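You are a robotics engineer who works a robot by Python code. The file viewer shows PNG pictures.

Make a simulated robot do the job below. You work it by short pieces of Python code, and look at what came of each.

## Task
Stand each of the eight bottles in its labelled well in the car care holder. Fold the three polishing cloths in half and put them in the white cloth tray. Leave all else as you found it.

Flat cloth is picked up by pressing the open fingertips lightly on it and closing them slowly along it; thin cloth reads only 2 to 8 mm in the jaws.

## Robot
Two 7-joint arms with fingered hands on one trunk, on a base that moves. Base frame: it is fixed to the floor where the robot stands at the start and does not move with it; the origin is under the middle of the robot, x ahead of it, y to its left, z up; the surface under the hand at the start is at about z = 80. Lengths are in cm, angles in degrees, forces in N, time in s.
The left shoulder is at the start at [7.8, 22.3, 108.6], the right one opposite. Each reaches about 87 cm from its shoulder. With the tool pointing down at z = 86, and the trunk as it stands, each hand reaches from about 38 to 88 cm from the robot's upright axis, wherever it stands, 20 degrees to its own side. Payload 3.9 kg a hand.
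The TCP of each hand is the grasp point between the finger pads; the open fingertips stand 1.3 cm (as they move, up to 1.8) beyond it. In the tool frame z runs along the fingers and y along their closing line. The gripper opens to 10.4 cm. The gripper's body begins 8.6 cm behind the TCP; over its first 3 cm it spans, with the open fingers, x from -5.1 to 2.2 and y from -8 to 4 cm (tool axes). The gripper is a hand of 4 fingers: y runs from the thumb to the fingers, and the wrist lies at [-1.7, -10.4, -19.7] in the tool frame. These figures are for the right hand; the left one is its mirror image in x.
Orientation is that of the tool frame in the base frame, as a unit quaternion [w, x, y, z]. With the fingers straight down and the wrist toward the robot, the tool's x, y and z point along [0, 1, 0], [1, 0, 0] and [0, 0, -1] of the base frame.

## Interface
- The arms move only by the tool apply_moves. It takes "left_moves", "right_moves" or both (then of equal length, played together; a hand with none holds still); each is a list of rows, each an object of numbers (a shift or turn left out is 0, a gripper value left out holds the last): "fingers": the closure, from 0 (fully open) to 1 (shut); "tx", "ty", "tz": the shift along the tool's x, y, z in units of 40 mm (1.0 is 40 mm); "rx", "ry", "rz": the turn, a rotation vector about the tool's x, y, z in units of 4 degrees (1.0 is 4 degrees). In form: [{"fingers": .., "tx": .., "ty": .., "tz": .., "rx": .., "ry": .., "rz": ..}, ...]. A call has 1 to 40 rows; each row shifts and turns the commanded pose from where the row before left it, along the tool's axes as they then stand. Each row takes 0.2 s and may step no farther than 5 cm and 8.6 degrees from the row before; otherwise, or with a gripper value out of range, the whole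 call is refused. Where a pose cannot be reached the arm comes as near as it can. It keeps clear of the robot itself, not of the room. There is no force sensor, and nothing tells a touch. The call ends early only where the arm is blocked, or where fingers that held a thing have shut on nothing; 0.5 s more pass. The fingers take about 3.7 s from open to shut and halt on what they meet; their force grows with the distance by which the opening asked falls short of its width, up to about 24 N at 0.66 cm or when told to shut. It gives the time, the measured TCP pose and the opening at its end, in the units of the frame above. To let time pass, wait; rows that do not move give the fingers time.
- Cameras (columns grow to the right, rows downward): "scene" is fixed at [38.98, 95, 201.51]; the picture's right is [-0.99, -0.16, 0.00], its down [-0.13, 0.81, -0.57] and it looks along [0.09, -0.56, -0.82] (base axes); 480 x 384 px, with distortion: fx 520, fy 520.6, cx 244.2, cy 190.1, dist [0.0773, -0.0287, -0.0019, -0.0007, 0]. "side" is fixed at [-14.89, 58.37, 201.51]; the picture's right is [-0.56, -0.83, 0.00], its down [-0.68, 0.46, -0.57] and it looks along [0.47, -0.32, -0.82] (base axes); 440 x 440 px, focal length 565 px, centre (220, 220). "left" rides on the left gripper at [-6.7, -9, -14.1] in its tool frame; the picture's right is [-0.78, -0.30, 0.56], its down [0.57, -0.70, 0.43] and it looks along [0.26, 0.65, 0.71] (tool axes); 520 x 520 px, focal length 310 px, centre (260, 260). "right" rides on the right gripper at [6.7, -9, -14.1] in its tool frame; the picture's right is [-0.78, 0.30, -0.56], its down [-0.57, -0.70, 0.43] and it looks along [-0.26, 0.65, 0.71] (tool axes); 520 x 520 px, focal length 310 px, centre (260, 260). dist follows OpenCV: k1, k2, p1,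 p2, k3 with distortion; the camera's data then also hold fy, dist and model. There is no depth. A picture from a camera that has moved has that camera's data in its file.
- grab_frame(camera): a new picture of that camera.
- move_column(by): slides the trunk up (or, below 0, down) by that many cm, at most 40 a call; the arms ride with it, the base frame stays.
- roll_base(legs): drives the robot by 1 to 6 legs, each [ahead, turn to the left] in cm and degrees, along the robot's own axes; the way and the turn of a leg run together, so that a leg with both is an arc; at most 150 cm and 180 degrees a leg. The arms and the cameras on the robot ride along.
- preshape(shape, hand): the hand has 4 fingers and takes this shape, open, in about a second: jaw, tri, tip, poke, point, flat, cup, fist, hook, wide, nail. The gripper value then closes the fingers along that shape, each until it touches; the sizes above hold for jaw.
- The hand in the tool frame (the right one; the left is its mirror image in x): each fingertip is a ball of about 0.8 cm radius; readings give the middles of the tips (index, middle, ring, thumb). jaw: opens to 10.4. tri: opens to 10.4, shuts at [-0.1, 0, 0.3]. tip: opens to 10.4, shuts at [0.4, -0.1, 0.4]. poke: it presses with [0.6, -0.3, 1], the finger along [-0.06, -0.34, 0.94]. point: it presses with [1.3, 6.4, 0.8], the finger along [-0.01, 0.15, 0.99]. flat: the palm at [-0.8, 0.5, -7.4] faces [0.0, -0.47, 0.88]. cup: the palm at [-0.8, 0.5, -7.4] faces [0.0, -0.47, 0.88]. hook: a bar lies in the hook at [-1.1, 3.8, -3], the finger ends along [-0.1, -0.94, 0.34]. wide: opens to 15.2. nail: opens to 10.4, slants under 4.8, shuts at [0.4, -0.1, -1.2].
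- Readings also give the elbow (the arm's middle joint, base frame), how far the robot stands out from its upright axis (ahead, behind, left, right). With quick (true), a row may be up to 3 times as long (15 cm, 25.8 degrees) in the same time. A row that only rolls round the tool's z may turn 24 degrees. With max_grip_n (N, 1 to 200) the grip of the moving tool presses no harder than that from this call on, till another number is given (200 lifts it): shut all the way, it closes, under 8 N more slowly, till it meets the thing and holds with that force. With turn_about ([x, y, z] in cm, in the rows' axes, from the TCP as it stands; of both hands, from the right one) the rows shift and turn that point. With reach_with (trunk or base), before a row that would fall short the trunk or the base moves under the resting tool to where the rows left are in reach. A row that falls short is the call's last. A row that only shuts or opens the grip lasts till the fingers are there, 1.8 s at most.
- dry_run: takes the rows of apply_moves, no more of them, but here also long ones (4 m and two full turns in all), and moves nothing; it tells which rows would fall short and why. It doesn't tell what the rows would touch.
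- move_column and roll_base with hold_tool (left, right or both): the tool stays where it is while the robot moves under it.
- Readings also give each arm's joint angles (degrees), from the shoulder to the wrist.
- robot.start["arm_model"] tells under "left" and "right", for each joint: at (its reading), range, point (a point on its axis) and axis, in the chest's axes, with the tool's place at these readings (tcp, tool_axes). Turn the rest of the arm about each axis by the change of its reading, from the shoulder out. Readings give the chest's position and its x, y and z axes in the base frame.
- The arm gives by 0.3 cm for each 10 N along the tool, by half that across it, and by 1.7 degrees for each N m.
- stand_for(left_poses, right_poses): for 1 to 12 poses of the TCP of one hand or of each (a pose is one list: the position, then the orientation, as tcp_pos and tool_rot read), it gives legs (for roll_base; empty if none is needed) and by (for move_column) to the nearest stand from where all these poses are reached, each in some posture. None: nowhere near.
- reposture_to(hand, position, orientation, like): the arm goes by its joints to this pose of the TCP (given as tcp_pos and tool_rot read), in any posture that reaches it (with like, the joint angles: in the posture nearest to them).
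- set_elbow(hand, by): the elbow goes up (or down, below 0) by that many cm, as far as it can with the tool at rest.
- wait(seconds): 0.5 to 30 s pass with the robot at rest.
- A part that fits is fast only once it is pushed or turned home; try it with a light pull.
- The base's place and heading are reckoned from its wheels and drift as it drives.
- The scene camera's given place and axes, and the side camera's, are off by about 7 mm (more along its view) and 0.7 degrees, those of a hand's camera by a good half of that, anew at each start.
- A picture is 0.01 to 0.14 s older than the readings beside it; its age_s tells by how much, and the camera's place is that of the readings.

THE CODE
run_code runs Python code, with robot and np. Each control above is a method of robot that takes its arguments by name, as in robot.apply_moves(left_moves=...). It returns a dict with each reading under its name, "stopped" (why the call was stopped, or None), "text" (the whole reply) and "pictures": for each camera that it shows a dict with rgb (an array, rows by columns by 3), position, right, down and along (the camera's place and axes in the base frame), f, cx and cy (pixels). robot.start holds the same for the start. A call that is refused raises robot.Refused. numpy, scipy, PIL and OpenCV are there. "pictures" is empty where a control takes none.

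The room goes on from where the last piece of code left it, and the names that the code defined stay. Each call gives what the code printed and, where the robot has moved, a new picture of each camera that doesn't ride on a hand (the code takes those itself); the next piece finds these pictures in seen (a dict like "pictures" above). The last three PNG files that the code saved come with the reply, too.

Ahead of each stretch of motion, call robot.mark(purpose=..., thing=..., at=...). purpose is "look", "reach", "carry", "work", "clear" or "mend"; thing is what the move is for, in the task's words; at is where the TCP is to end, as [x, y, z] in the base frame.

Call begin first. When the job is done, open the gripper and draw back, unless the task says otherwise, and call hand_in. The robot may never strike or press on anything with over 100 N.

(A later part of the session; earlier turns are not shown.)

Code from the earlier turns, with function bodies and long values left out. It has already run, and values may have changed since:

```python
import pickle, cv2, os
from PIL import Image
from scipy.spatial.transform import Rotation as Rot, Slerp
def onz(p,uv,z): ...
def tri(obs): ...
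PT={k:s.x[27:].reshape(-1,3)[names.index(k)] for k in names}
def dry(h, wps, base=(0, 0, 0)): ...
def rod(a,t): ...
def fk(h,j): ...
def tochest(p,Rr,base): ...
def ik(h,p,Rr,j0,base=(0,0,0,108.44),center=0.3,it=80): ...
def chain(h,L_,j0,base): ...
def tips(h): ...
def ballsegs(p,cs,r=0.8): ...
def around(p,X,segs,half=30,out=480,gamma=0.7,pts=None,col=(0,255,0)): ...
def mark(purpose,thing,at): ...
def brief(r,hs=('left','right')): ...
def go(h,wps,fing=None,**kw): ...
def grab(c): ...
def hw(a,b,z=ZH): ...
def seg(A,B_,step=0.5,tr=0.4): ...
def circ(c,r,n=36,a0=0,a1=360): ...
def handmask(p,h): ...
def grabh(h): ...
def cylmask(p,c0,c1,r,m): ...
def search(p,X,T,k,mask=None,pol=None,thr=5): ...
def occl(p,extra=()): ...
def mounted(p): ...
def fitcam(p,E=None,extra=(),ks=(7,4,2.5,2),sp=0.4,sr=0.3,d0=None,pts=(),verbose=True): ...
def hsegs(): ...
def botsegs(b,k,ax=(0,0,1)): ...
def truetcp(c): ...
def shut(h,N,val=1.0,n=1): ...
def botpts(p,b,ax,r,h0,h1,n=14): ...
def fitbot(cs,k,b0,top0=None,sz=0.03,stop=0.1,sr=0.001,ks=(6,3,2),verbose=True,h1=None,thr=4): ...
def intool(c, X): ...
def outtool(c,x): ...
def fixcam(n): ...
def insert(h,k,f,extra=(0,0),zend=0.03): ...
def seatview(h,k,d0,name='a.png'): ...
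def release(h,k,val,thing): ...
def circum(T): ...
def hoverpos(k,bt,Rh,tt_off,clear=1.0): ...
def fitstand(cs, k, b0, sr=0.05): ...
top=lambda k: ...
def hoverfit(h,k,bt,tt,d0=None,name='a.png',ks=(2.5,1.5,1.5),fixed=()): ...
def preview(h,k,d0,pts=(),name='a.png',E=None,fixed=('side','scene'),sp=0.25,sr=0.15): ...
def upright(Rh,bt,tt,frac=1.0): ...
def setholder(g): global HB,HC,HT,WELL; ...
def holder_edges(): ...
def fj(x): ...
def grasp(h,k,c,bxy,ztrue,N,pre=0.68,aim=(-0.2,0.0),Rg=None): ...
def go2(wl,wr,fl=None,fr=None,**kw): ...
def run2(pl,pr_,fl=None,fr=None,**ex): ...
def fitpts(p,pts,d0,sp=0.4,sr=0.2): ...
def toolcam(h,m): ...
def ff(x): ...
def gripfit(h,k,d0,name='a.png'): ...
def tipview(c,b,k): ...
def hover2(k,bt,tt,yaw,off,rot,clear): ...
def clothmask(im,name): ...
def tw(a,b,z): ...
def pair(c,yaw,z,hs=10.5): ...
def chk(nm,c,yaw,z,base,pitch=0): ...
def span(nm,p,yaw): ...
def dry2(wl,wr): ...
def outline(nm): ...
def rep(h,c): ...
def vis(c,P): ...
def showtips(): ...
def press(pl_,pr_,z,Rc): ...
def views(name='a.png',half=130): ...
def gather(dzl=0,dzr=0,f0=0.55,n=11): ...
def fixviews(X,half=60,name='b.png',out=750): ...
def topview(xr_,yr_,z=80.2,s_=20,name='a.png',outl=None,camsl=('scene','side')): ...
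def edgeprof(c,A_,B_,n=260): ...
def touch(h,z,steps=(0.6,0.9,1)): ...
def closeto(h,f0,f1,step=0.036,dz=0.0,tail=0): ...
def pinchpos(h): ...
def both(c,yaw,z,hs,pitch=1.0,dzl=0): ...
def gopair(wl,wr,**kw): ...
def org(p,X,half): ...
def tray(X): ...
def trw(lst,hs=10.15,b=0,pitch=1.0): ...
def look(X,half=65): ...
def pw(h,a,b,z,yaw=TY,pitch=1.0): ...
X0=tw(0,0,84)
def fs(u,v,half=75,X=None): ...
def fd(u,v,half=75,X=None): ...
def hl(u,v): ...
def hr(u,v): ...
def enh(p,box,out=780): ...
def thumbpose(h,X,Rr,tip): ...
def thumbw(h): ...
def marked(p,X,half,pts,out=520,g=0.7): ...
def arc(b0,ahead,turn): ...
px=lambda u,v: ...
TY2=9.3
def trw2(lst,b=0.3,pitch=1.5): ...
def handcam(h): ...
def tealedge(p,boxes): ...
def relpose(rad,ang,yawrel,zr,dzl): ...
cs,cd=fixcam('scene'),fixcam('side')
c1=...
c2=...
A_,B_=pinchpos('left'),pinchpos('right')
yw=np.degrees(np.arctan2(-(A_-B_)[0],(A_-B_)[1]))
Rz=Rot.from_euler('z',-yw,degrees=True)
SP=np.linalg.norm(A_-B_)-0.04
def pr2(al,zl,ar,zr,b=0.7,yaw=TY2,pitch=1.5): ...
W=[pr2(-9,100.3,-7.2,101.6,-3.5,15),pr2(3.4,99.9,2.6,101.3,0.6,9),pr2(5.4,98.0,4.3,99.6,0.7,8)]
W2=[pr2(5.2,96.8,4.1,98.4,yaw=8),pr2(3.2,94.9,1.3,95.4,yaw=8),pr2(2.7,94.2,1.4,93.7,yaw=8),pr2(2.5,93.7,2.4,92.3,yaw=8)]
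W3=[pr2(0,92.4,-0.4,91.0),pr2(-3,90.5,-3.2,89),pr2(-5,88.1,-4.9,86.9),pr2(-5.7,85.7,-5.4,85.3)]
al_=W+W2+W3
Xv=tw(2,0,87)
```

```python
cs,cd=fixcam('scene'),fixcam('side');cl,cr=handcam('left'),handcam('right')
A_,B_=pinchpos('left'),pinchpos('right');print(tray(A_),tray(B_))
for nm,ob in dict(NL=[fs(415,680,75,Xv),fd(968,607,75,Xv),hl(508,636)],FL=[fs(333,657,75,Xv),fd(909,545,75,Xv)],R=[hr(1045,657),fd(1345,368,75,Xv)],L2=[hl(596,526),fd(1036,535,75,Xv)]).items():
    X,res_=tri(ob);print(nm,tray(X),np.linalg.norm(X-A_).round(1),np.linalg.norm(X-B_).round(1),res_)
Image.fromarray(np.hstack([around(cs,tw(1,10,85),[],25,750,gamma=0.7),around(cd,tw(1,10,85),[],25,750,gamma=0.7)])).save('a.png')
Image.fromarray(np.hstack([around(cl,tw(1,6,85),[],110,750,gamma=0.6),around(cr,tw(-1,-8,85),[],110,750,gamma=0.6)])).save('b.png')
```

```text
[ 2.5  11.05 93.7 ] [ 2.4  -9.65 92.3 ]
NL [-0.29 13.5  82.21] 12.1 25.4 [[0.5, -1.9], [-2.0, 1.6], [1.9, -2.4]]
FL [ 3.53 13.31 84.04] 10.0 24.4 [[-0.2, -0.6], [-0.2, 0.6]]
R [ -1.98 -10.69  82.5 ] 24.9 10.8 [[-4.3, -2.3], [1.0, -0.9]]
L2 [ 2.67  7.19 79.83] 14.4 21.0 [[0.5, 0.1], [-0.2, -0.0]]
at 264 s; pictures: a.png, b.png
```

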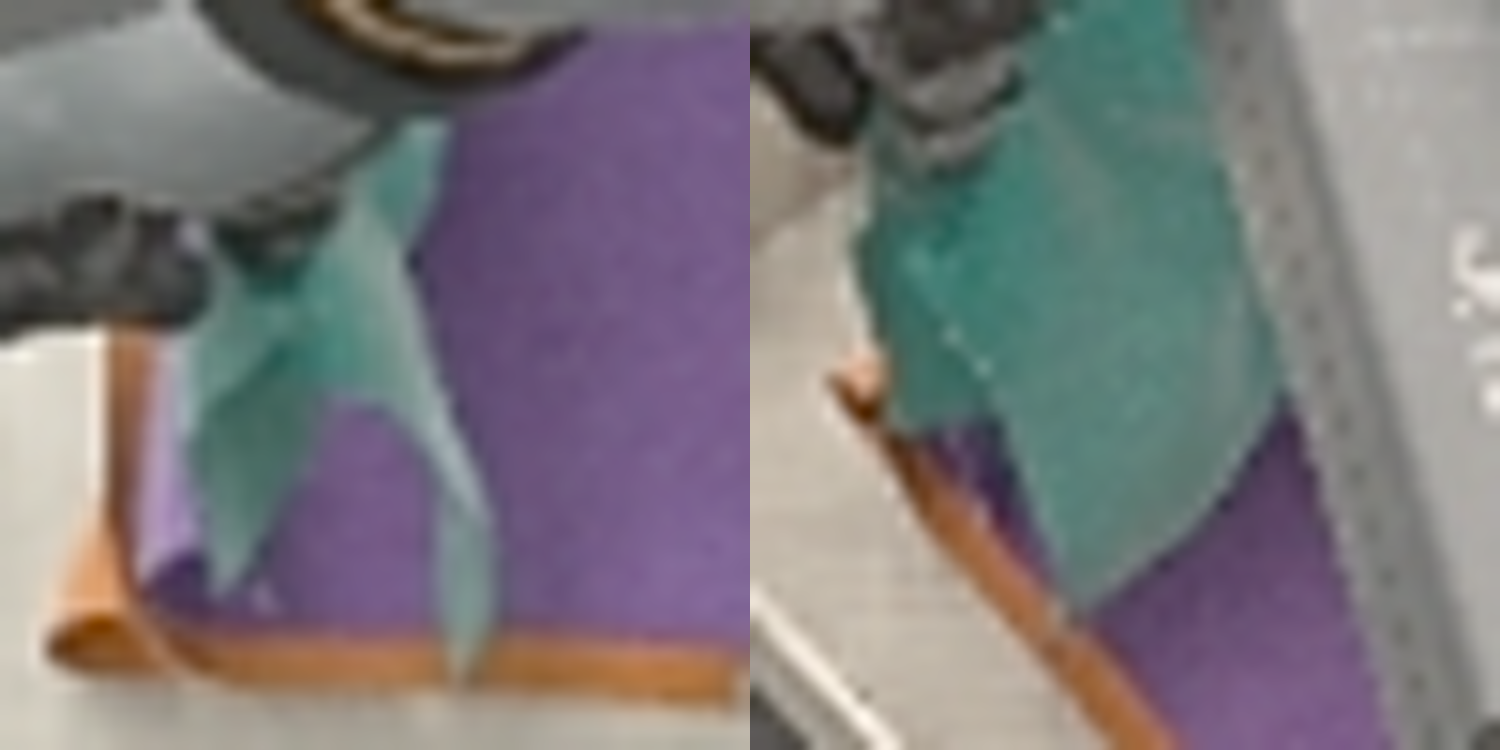

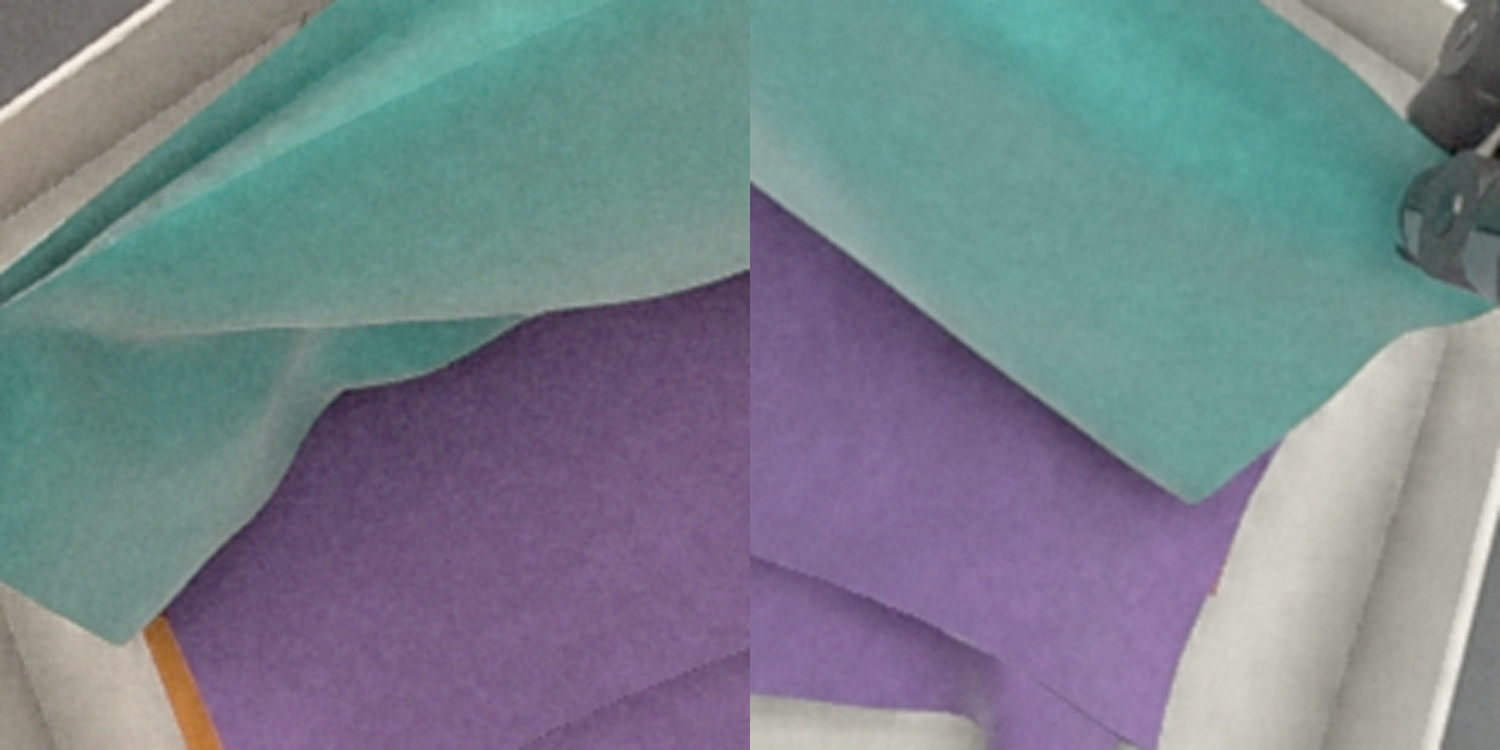

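```python
def lw(al,zl,ar=2.4,zr=92.3,br=-9.65):
    return pw('left',al,br+np.sqrt(SP**2-(al-ar)**2-(zl-zr)**2),zl,8,1.5),pw('right',ar,br,zr,8,1.5)
Wf=[lw(3.4,96.2,2.5,92.9),lw(5.2,97.6,2.7,93.4),lw(6.9,97.5,2.8,93.6)]
mark('mend','teal polishing cloth',Wf[-1][0][0])
r=gopair([x[0] for x in Wf],[x[1] for x in Wf],v=0.9,acc=0.3,smooth=6)
look(Xv,75)
```

```text
t 266.7 stopped None chest z 123.18
left [80.33 46.64 97.67] yaw 7.8 zaxis [0.024, 0.003, -1.0] w 0.16 j [50, 34, -33, 74, 40, -66, 21] elb [35.0, 46.0, 110.0] err [-0.09  0.13  0.05]
right [80.5  25.82 93.66] yaw 8.2 zaxis [0.024, 0.006, -1.0] w 0.12 j [90, 30, -94, 63, -116, 58, -103] elb [60.0, -8.0, 126.0] err [0.02 0.01 0.  ]
at 268 s; pictures: scene, side, b.png, a.png
```

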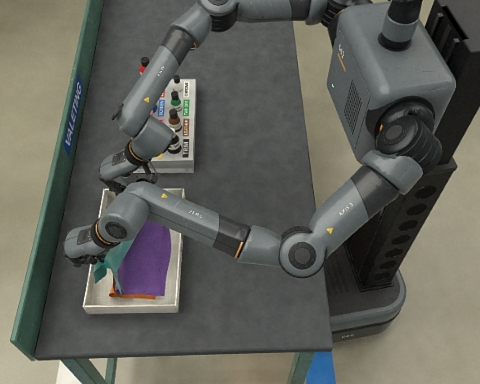

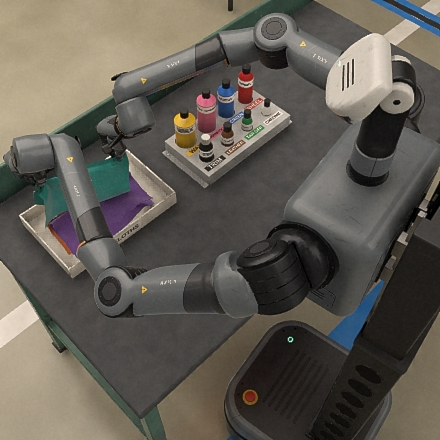

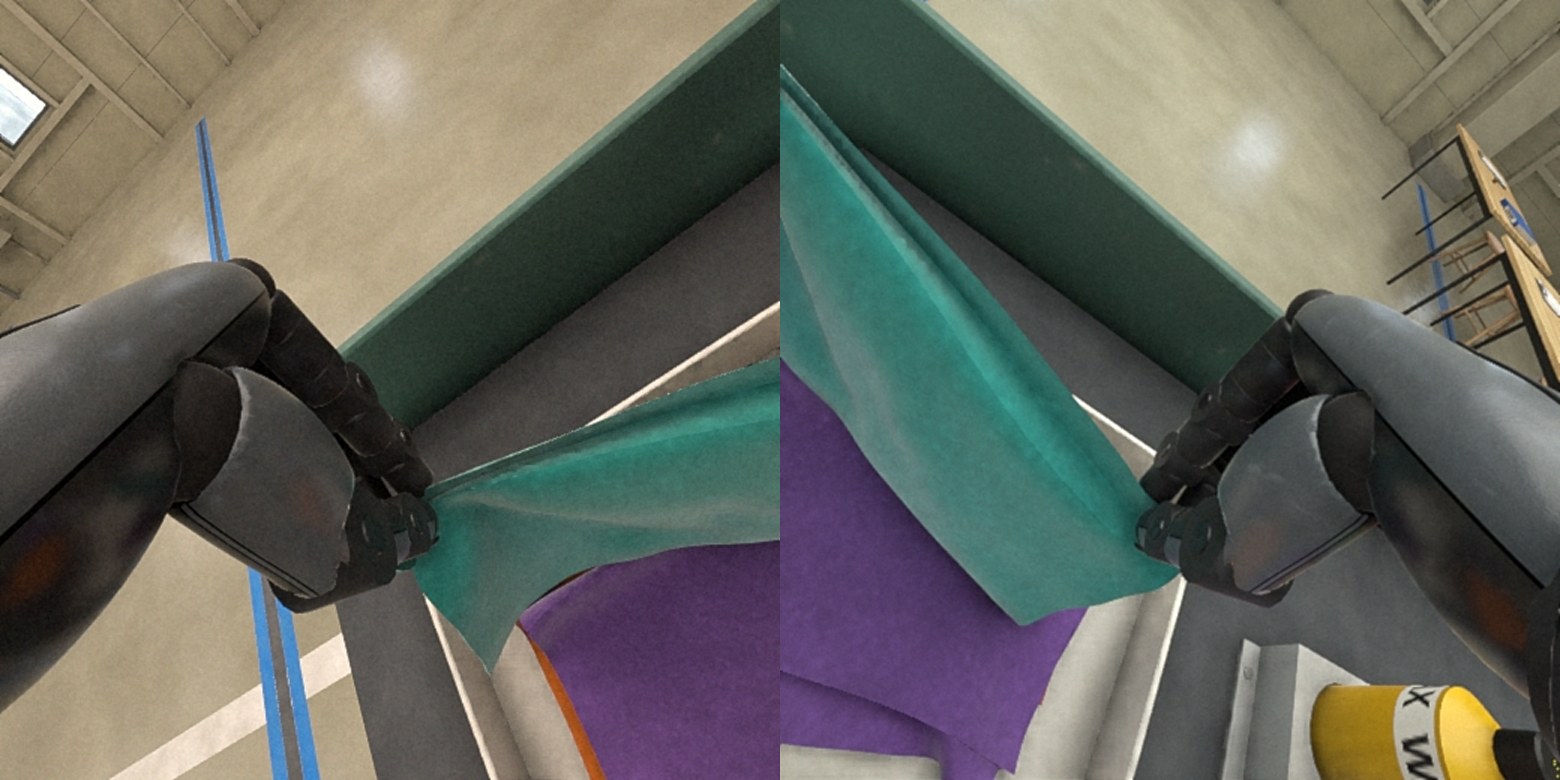

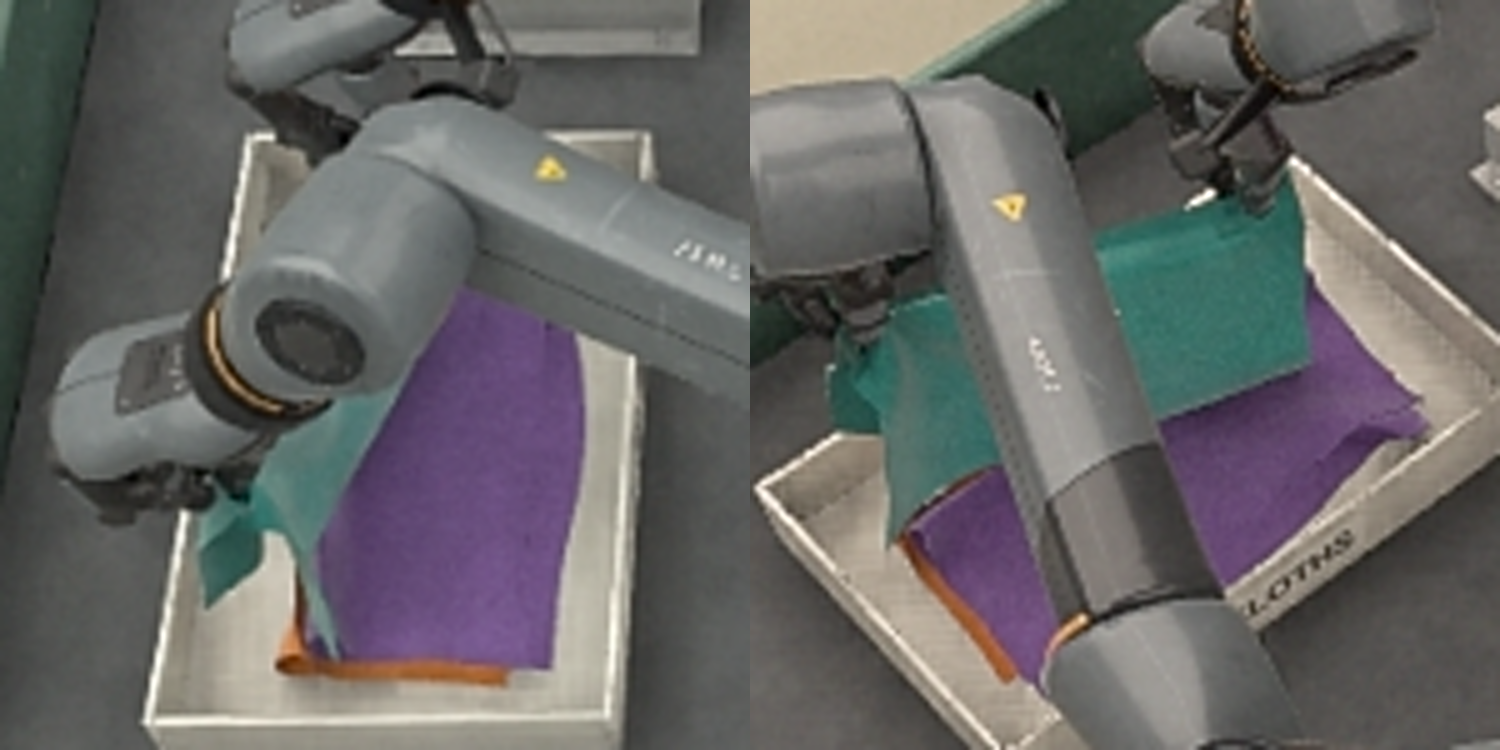

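```python
cs,cd=fixcam('scene'),fixcam('side');cl,cr=handcam('left'),handcam('right')
for nm,ob in dict(NL=[fs(345,663,75,Xv),fd(890,553,75,Xv),hl(490,675)],FL=[fs(206,610,75,Xv),fd(833,431,75,Xv)],R=[hr(1022,627),fd(1311,366,75,Xv)]).items():
    X,res_=tri(ob);print(nm,tray(X),res_)
Wf=[lw(7.2,95.9,2.8,93.3),lw(5.6,94.6,2.7,92.8),lw(3.3,93.5,2.2,92.2)]
mark('carry','teal polishing cloth',W3[-1][0][0])
r=gopair([x[0] for x in Wf],[x[1] for x in Wf],v=0.8,acc=0.3,smooth=6)
look(Xv,75)
```

```text
NL [ 2.67 14.6  85.87] [[-1.1, 0.0], [-0.6, -0.1], [3.9, 4.3]]
FL [ 8.5  12.95 88.72] [[-0.1, -0.2], [-0.1, 0.2]]
R [-0.54 -9.53 82.33] [[-3.5, -2.6], [1.0, -0.7]]
t 270.2 stopped None chest z 123.18
left [76.6  46.69 93.72] yaw 7.8 zaxis [0.027, 0.003, -1.0] w 0.16 j [41, 37, -32, 83, 37, -64, 23] elb [31.0, 46.0, 108.0] err [-0.15  0.1   0.1 ]
right [79.89 25.75 92.24] yaw 8.2 zaxis [0.022, 0.004, -1.0] w 0.12 j [90, 29, -95, 64, -117, 58, -101] elb [60.0, -7.0, 126.0] err [-0.    0.04 -0.02]
at 270 s; pictures: scene, side, b.png, a.png
```

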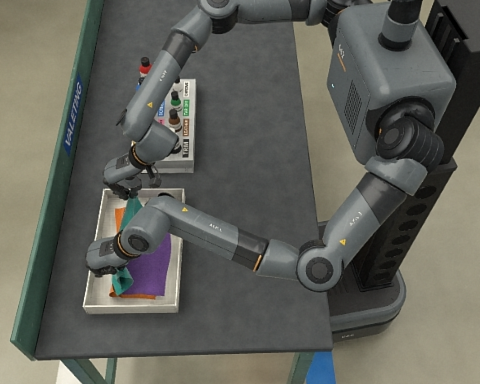

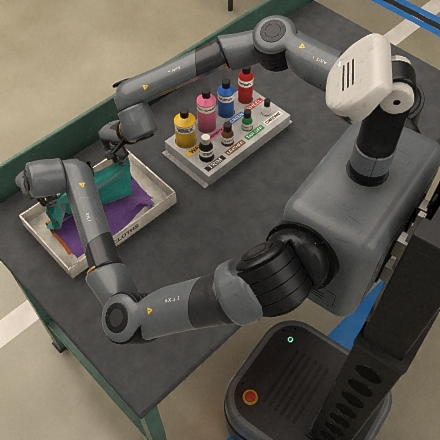

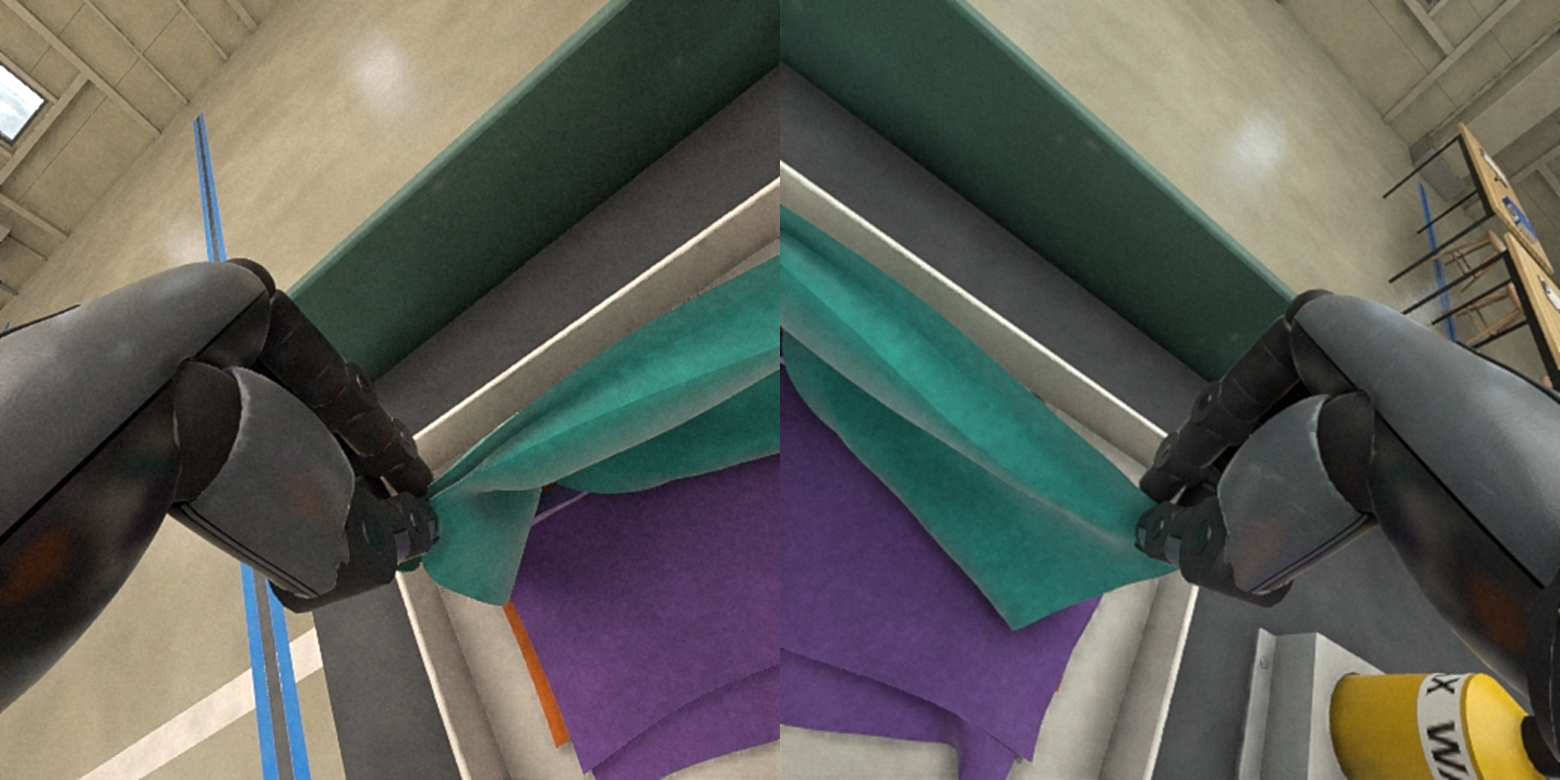

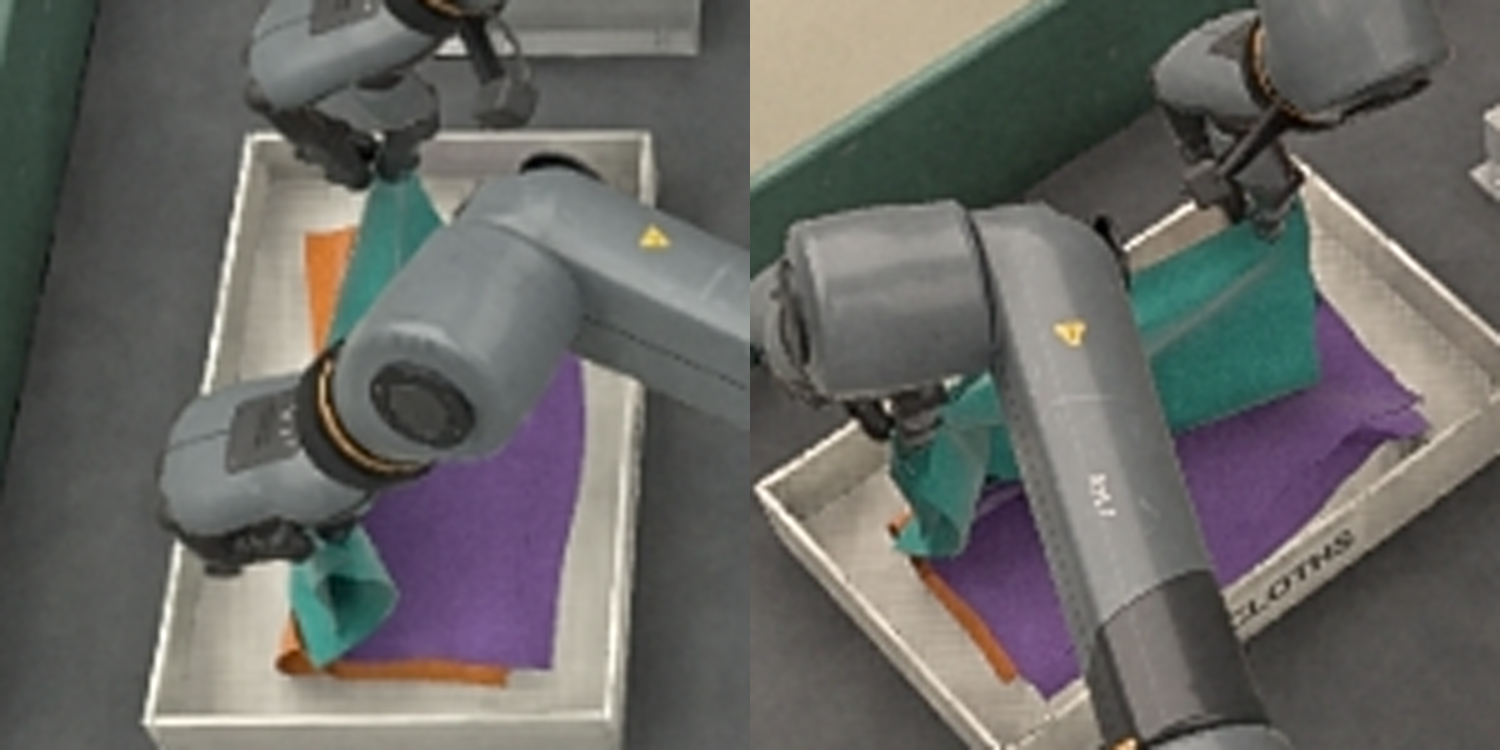

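```python
W3=[lw(0.6,92.3,-0.6,90.9),lw(-2.4,90.3,-3.3,88.9),lw(-4.3,88.0,-5.0,86.9),lw(-5.0,85.8,-5.6,85.4)]
r=gopair([x[0] for x in W3],[x[1] for x in W3],v=1.0,acc=0.3,smooth=6)
Xv=X0;look(Xv,75)
```

```text
t 273.8 stopped None chest z 123.24
left [68.44 45.31 85.97] yaw 7.7 zaxis [0.024, 0.003, -1.0] w 0.16 j [23, 41, -32, 97, 30, -59, 28] elb [22.0, 47.0, 104.0] err [-0.13  0.12  0.05]
right [72.21 24.4  85.47] yaw 8.2 zaxis [0.022, 0.004, -1.0] w 0.12 j [87, 28, -100, 77, -127, 60, -83] elb [60.0, -8.0, 124.0] err [-0.    0.06  0.01]
at 274 s; pictures: scene, side, b.png, a.png
```

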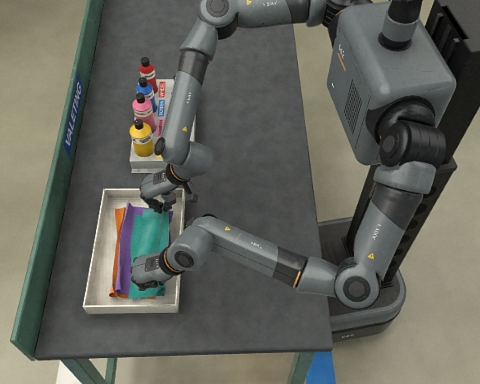

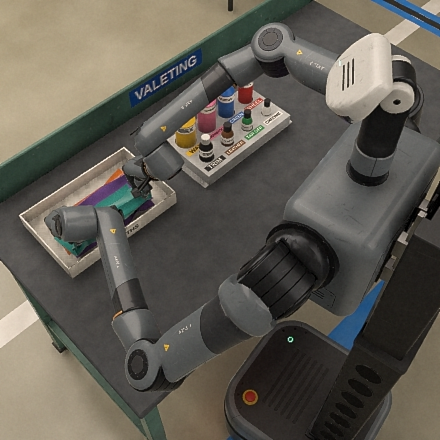

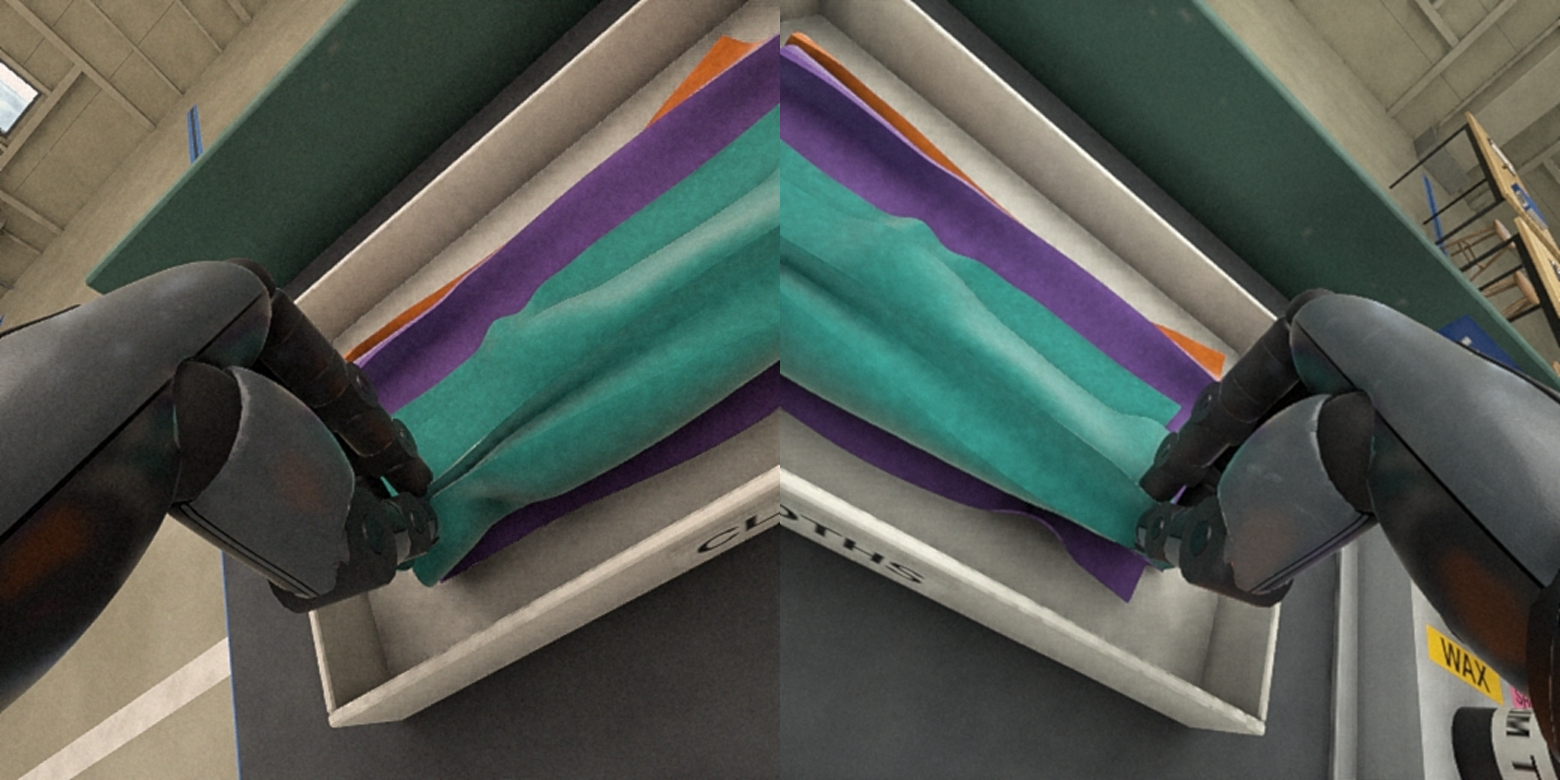

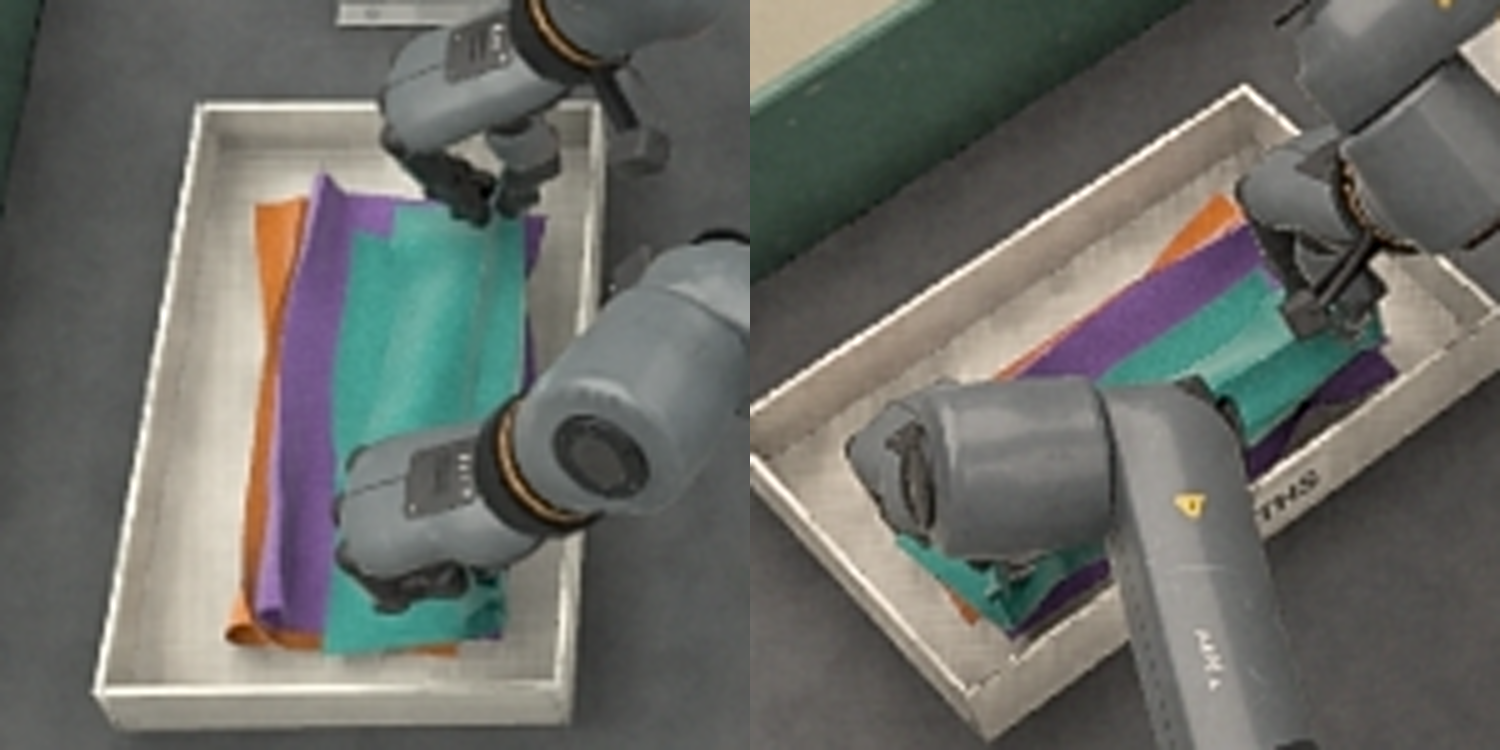

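```python
cs,cd=fixcam('scene'),fixcam('side');cl,cr=handcam('left'),handcam('right')
for nm,ob in dict(botR=[hr(1181,406),fs(353,234),fd(1260,268)],topR=[fs(394,207),fd(1285,287)],Lc=[fs(324,656),fd(897,541)],bump=[hr(915,218),hl(500,320)],loopL=[hl(432,588),fs(503,625),fd(1010,625)]).items():
    X,res_=tri(ob);print(nm,tray(X),res_)
def enh2(p,box,out=780):
    im=np.asarray(p['rgb'])[box[1]:box[3],box[0]:box[2]].astype(np.float32)
    g=cv2.GaussianBlur(im[...,1],(0,0),0.7);m=(im[...,1]>im[...,0]+12)
    lo,hi=np.percentile(g[m],[1,99.5]);o=np.clip((g-lo)/(hi-lo),0,1)*255
    o=np.where(m[...,None],o[...,None].repeat(3,2),im)
    return cv2.resize(o.astype(np.uint8),(out,int(out*im.shape[0]/im.shape[1])),interpolation=cv2.INTER_CUBIC)
Image.fromarray(np.hstack([enh2(cl,(240,60,520,410)),enh2(cr,(0,60,280,410))])).save('a.png')
Image.fromarray(np.hstack([around(cs,tw(-3,11,83),[],22,750,gamma=0.7),enh2(cs,tuple(np.r_[org(cs,tw(-3,-5,83),32),org(cs,tw(-3,-5,83),32)+64]),750)])).save('b.png')
```

```text
botR [  2.86 -10.7   81.24] [[-1.6, -0.4], [-0.1, -0.4], [0.1, 0.0]]
topR [  0.16 -10.65  82.84] [[0.7, 1.8], [0.5, -1.8]]
Lc [ 1.98 13.77 81.25] [[-0.1, -0.2], [-0.1, 0.2]]
bump [ 1.8   4.77 82.54] [[1.0, -1.4], [1.0, 1.3]]
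loopL [-6.92 13.   82.54] [[0.3, -1.1], [0.2, -0.2], [-0.3, 0.2]]
at 274 s; pictures: a.png, b.png
```

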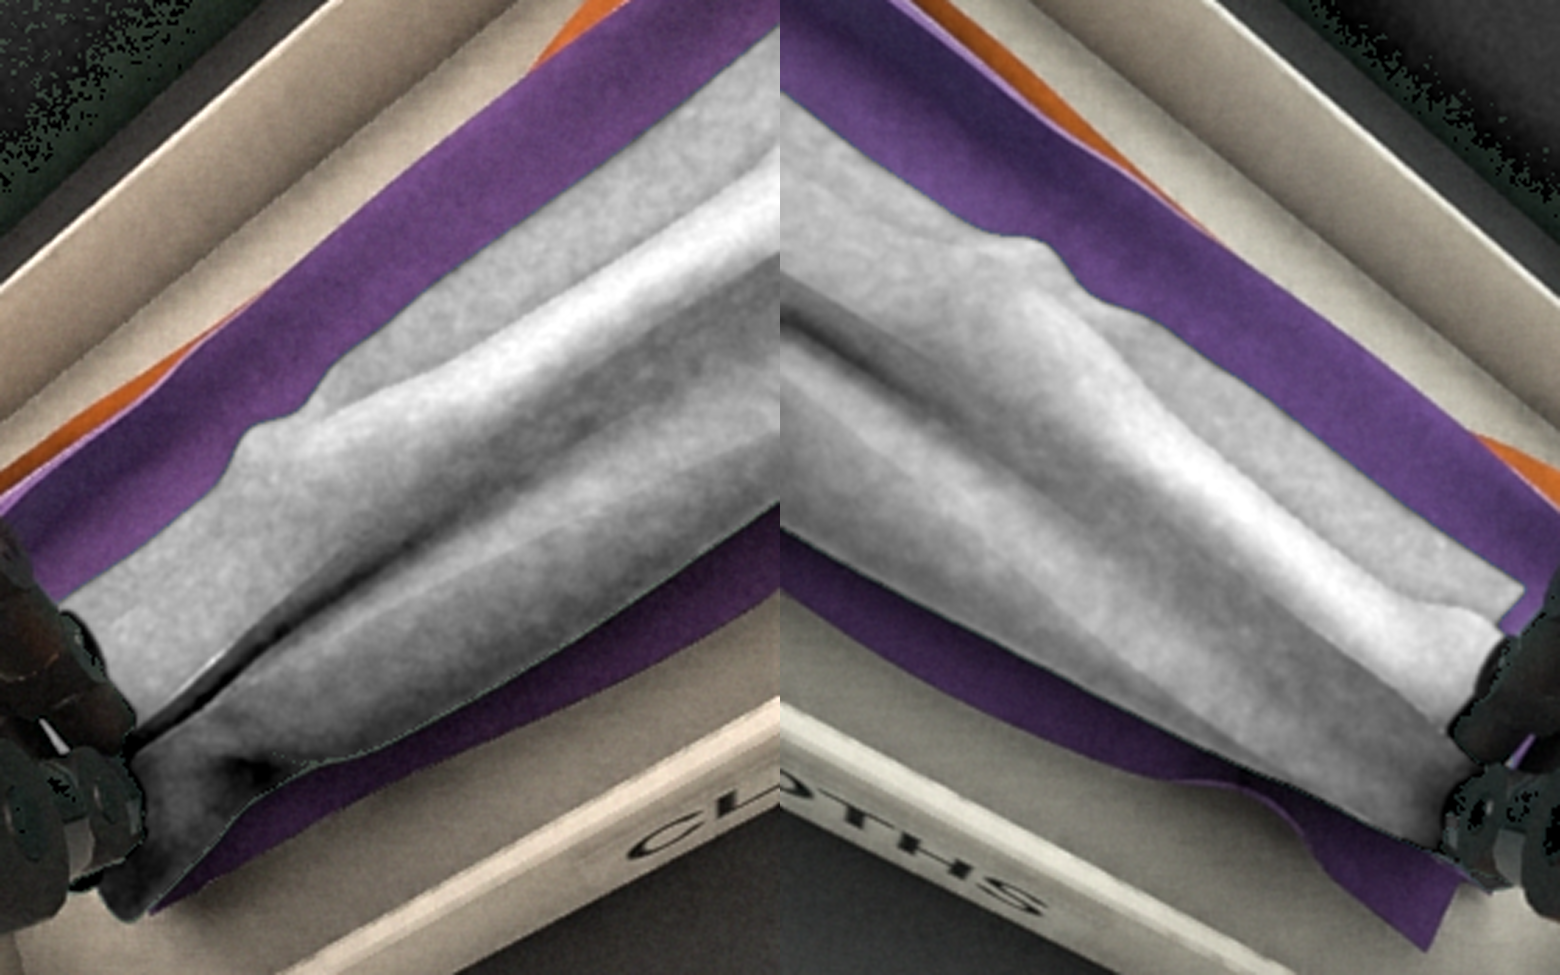

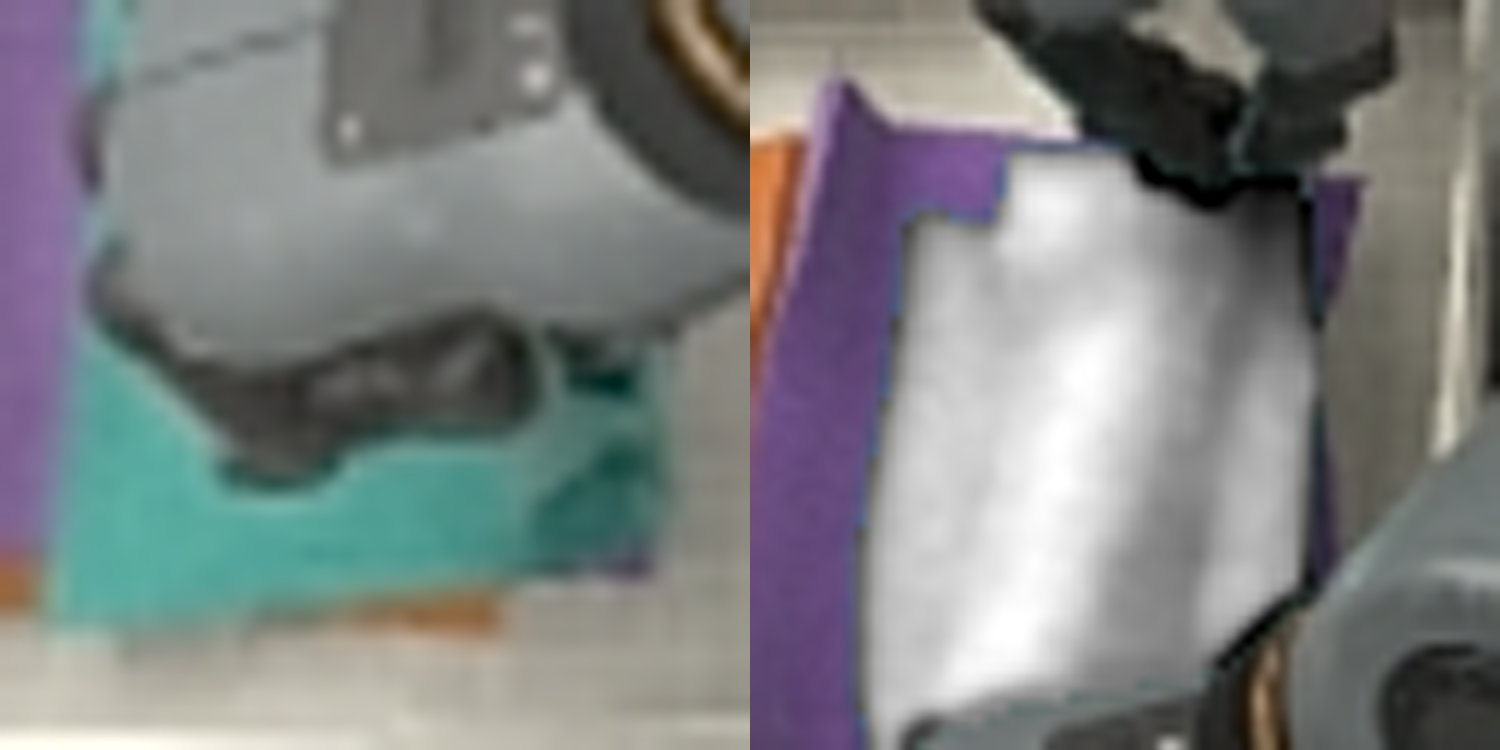

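```python
W4=[lw(-4.6,88.2,-5.1,88.5),lw(-2.3,90.5,-2.6,91.4),lw(0.5,91.7,0.6,92.5),lw(2.2,91.7,2.5,92.3)]
mark('mend','teal polishing cloth',W4[-1][0][0])
r=gopair([x[0] for x in W4],[x[1] for x in W4],v=1.1,acc=0.3,smooth=6)
Xv=tw(2,0,87);look(Xv,75)
```

```text
t 277.2 stopped None chest z 123.24
left [75.48 46.56 91.94] yaw 7.8 zaxis [0.024, 0.003, -1.0] w 0.16 j [38, 38, -33, 85, 36, -63, 24] elb [30.0, 47.0, 107.0] err [-0.18  0.11  0.12]
right [80.13 25.76 92.36] yaw 8.2 zaxis [0.022, 0.004, -1.0] w 0.12 j [90, 29, -95, 63, -117, 58, -102] elb [60.0, -7.0, 126.0] err [-0.06  0.    0.  ]
at 278 s; pictures: scene, side, b.png, a.png
```

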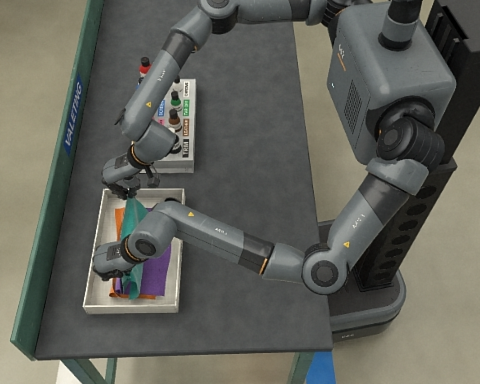

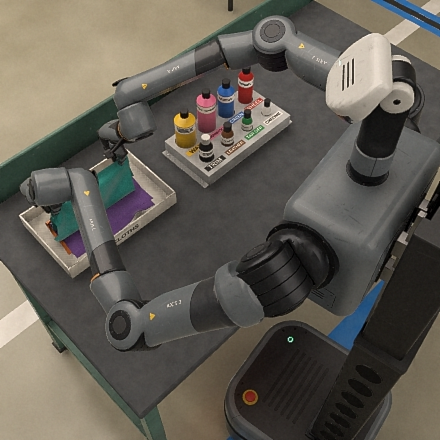

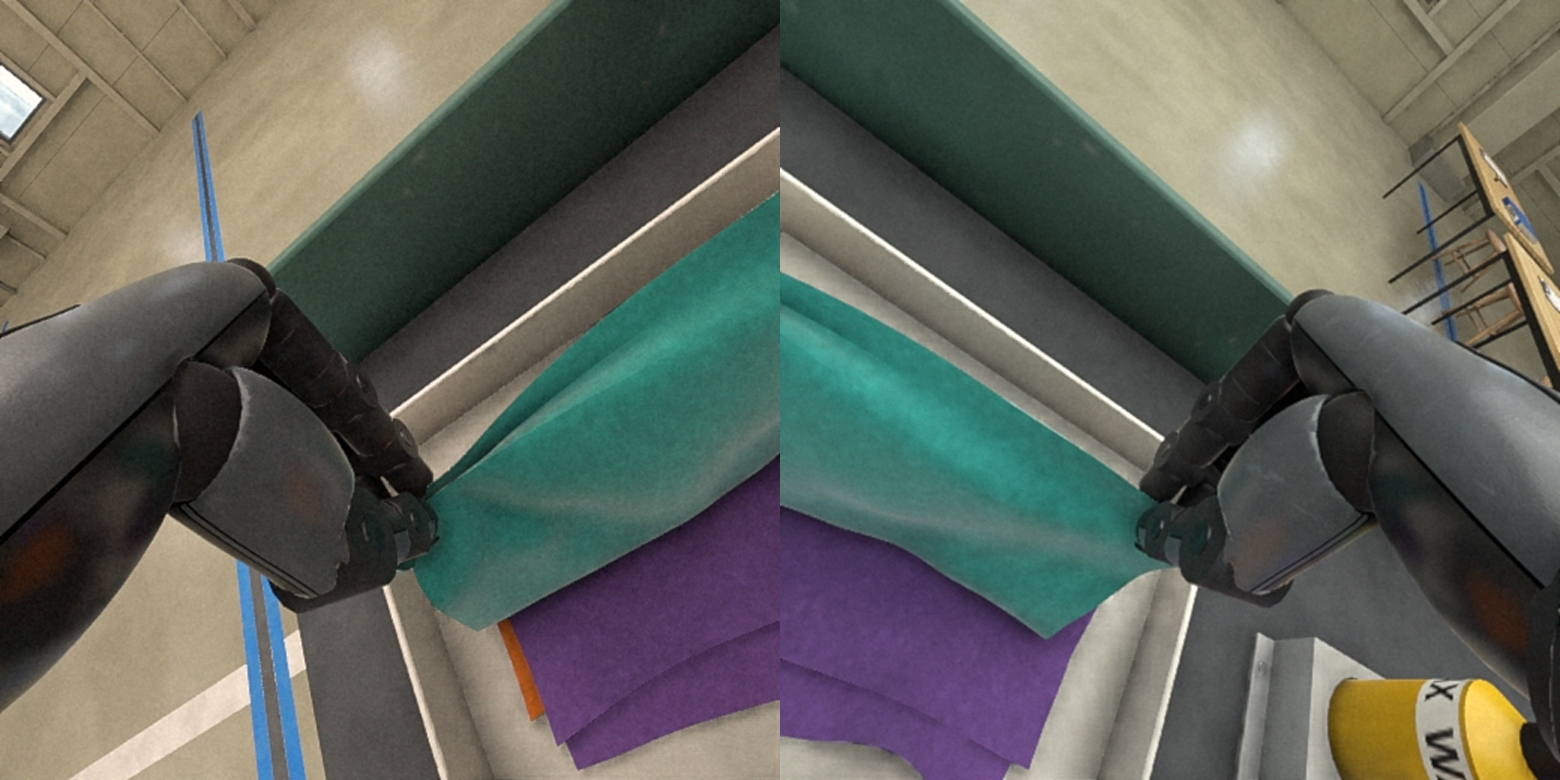

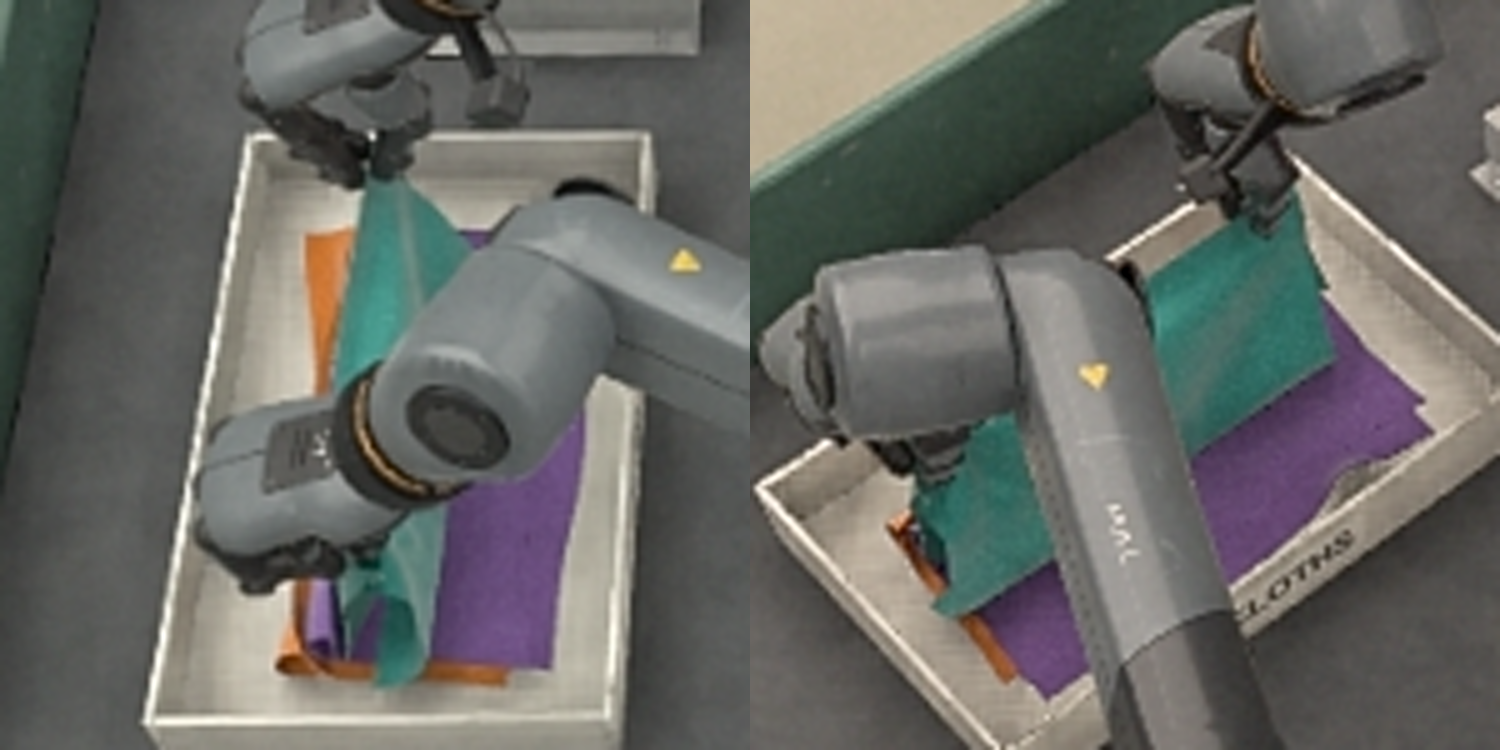

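```python
cs,cd=fixcam('scene'),fixcam('side');cl,cr=handcam('left'),handcam('right')
for nm,ob in dict(NL=[fs(376,686,75,Xv),fd(931,607,75,Xv)],FL=[fs(348,655,75,Xv),fd(945,570,75,Xv)],R=[hr(1046,639),fd(1336,358,75,Xv)]).items():
    X,res_=tri(ob);print(nm,tray(X),res_)
for z in(82,83,84): print('FR',tray(onz(*fd(1328,290,75,Xv),z)))
Image.fromarray(np.hstack([around(cs,tw(1,11,83),[],18,750,gamma=0.7),around(cd,tw(1,11,83),[],18,750,gamma=0.7)])).save('a.png')
```

```text
NL [ 1.83 13.89 81.21] [[0.1, 0.3], [0.1, -0.3]]
FL [ 3.47 12.01 80.81] [[0.1, 0.2], [0.1, -0.2]]
R [ -1.28 -10.52  82.68] [[-2.0, -1.2], [0.5, -0.4]]
FR [  3.14 -13.33  82.  ]
FR [  2.41 -12.89  83.  ]
FR [  1.68 -12.46  84.  ]
at 278 s; pictures: a.png
```

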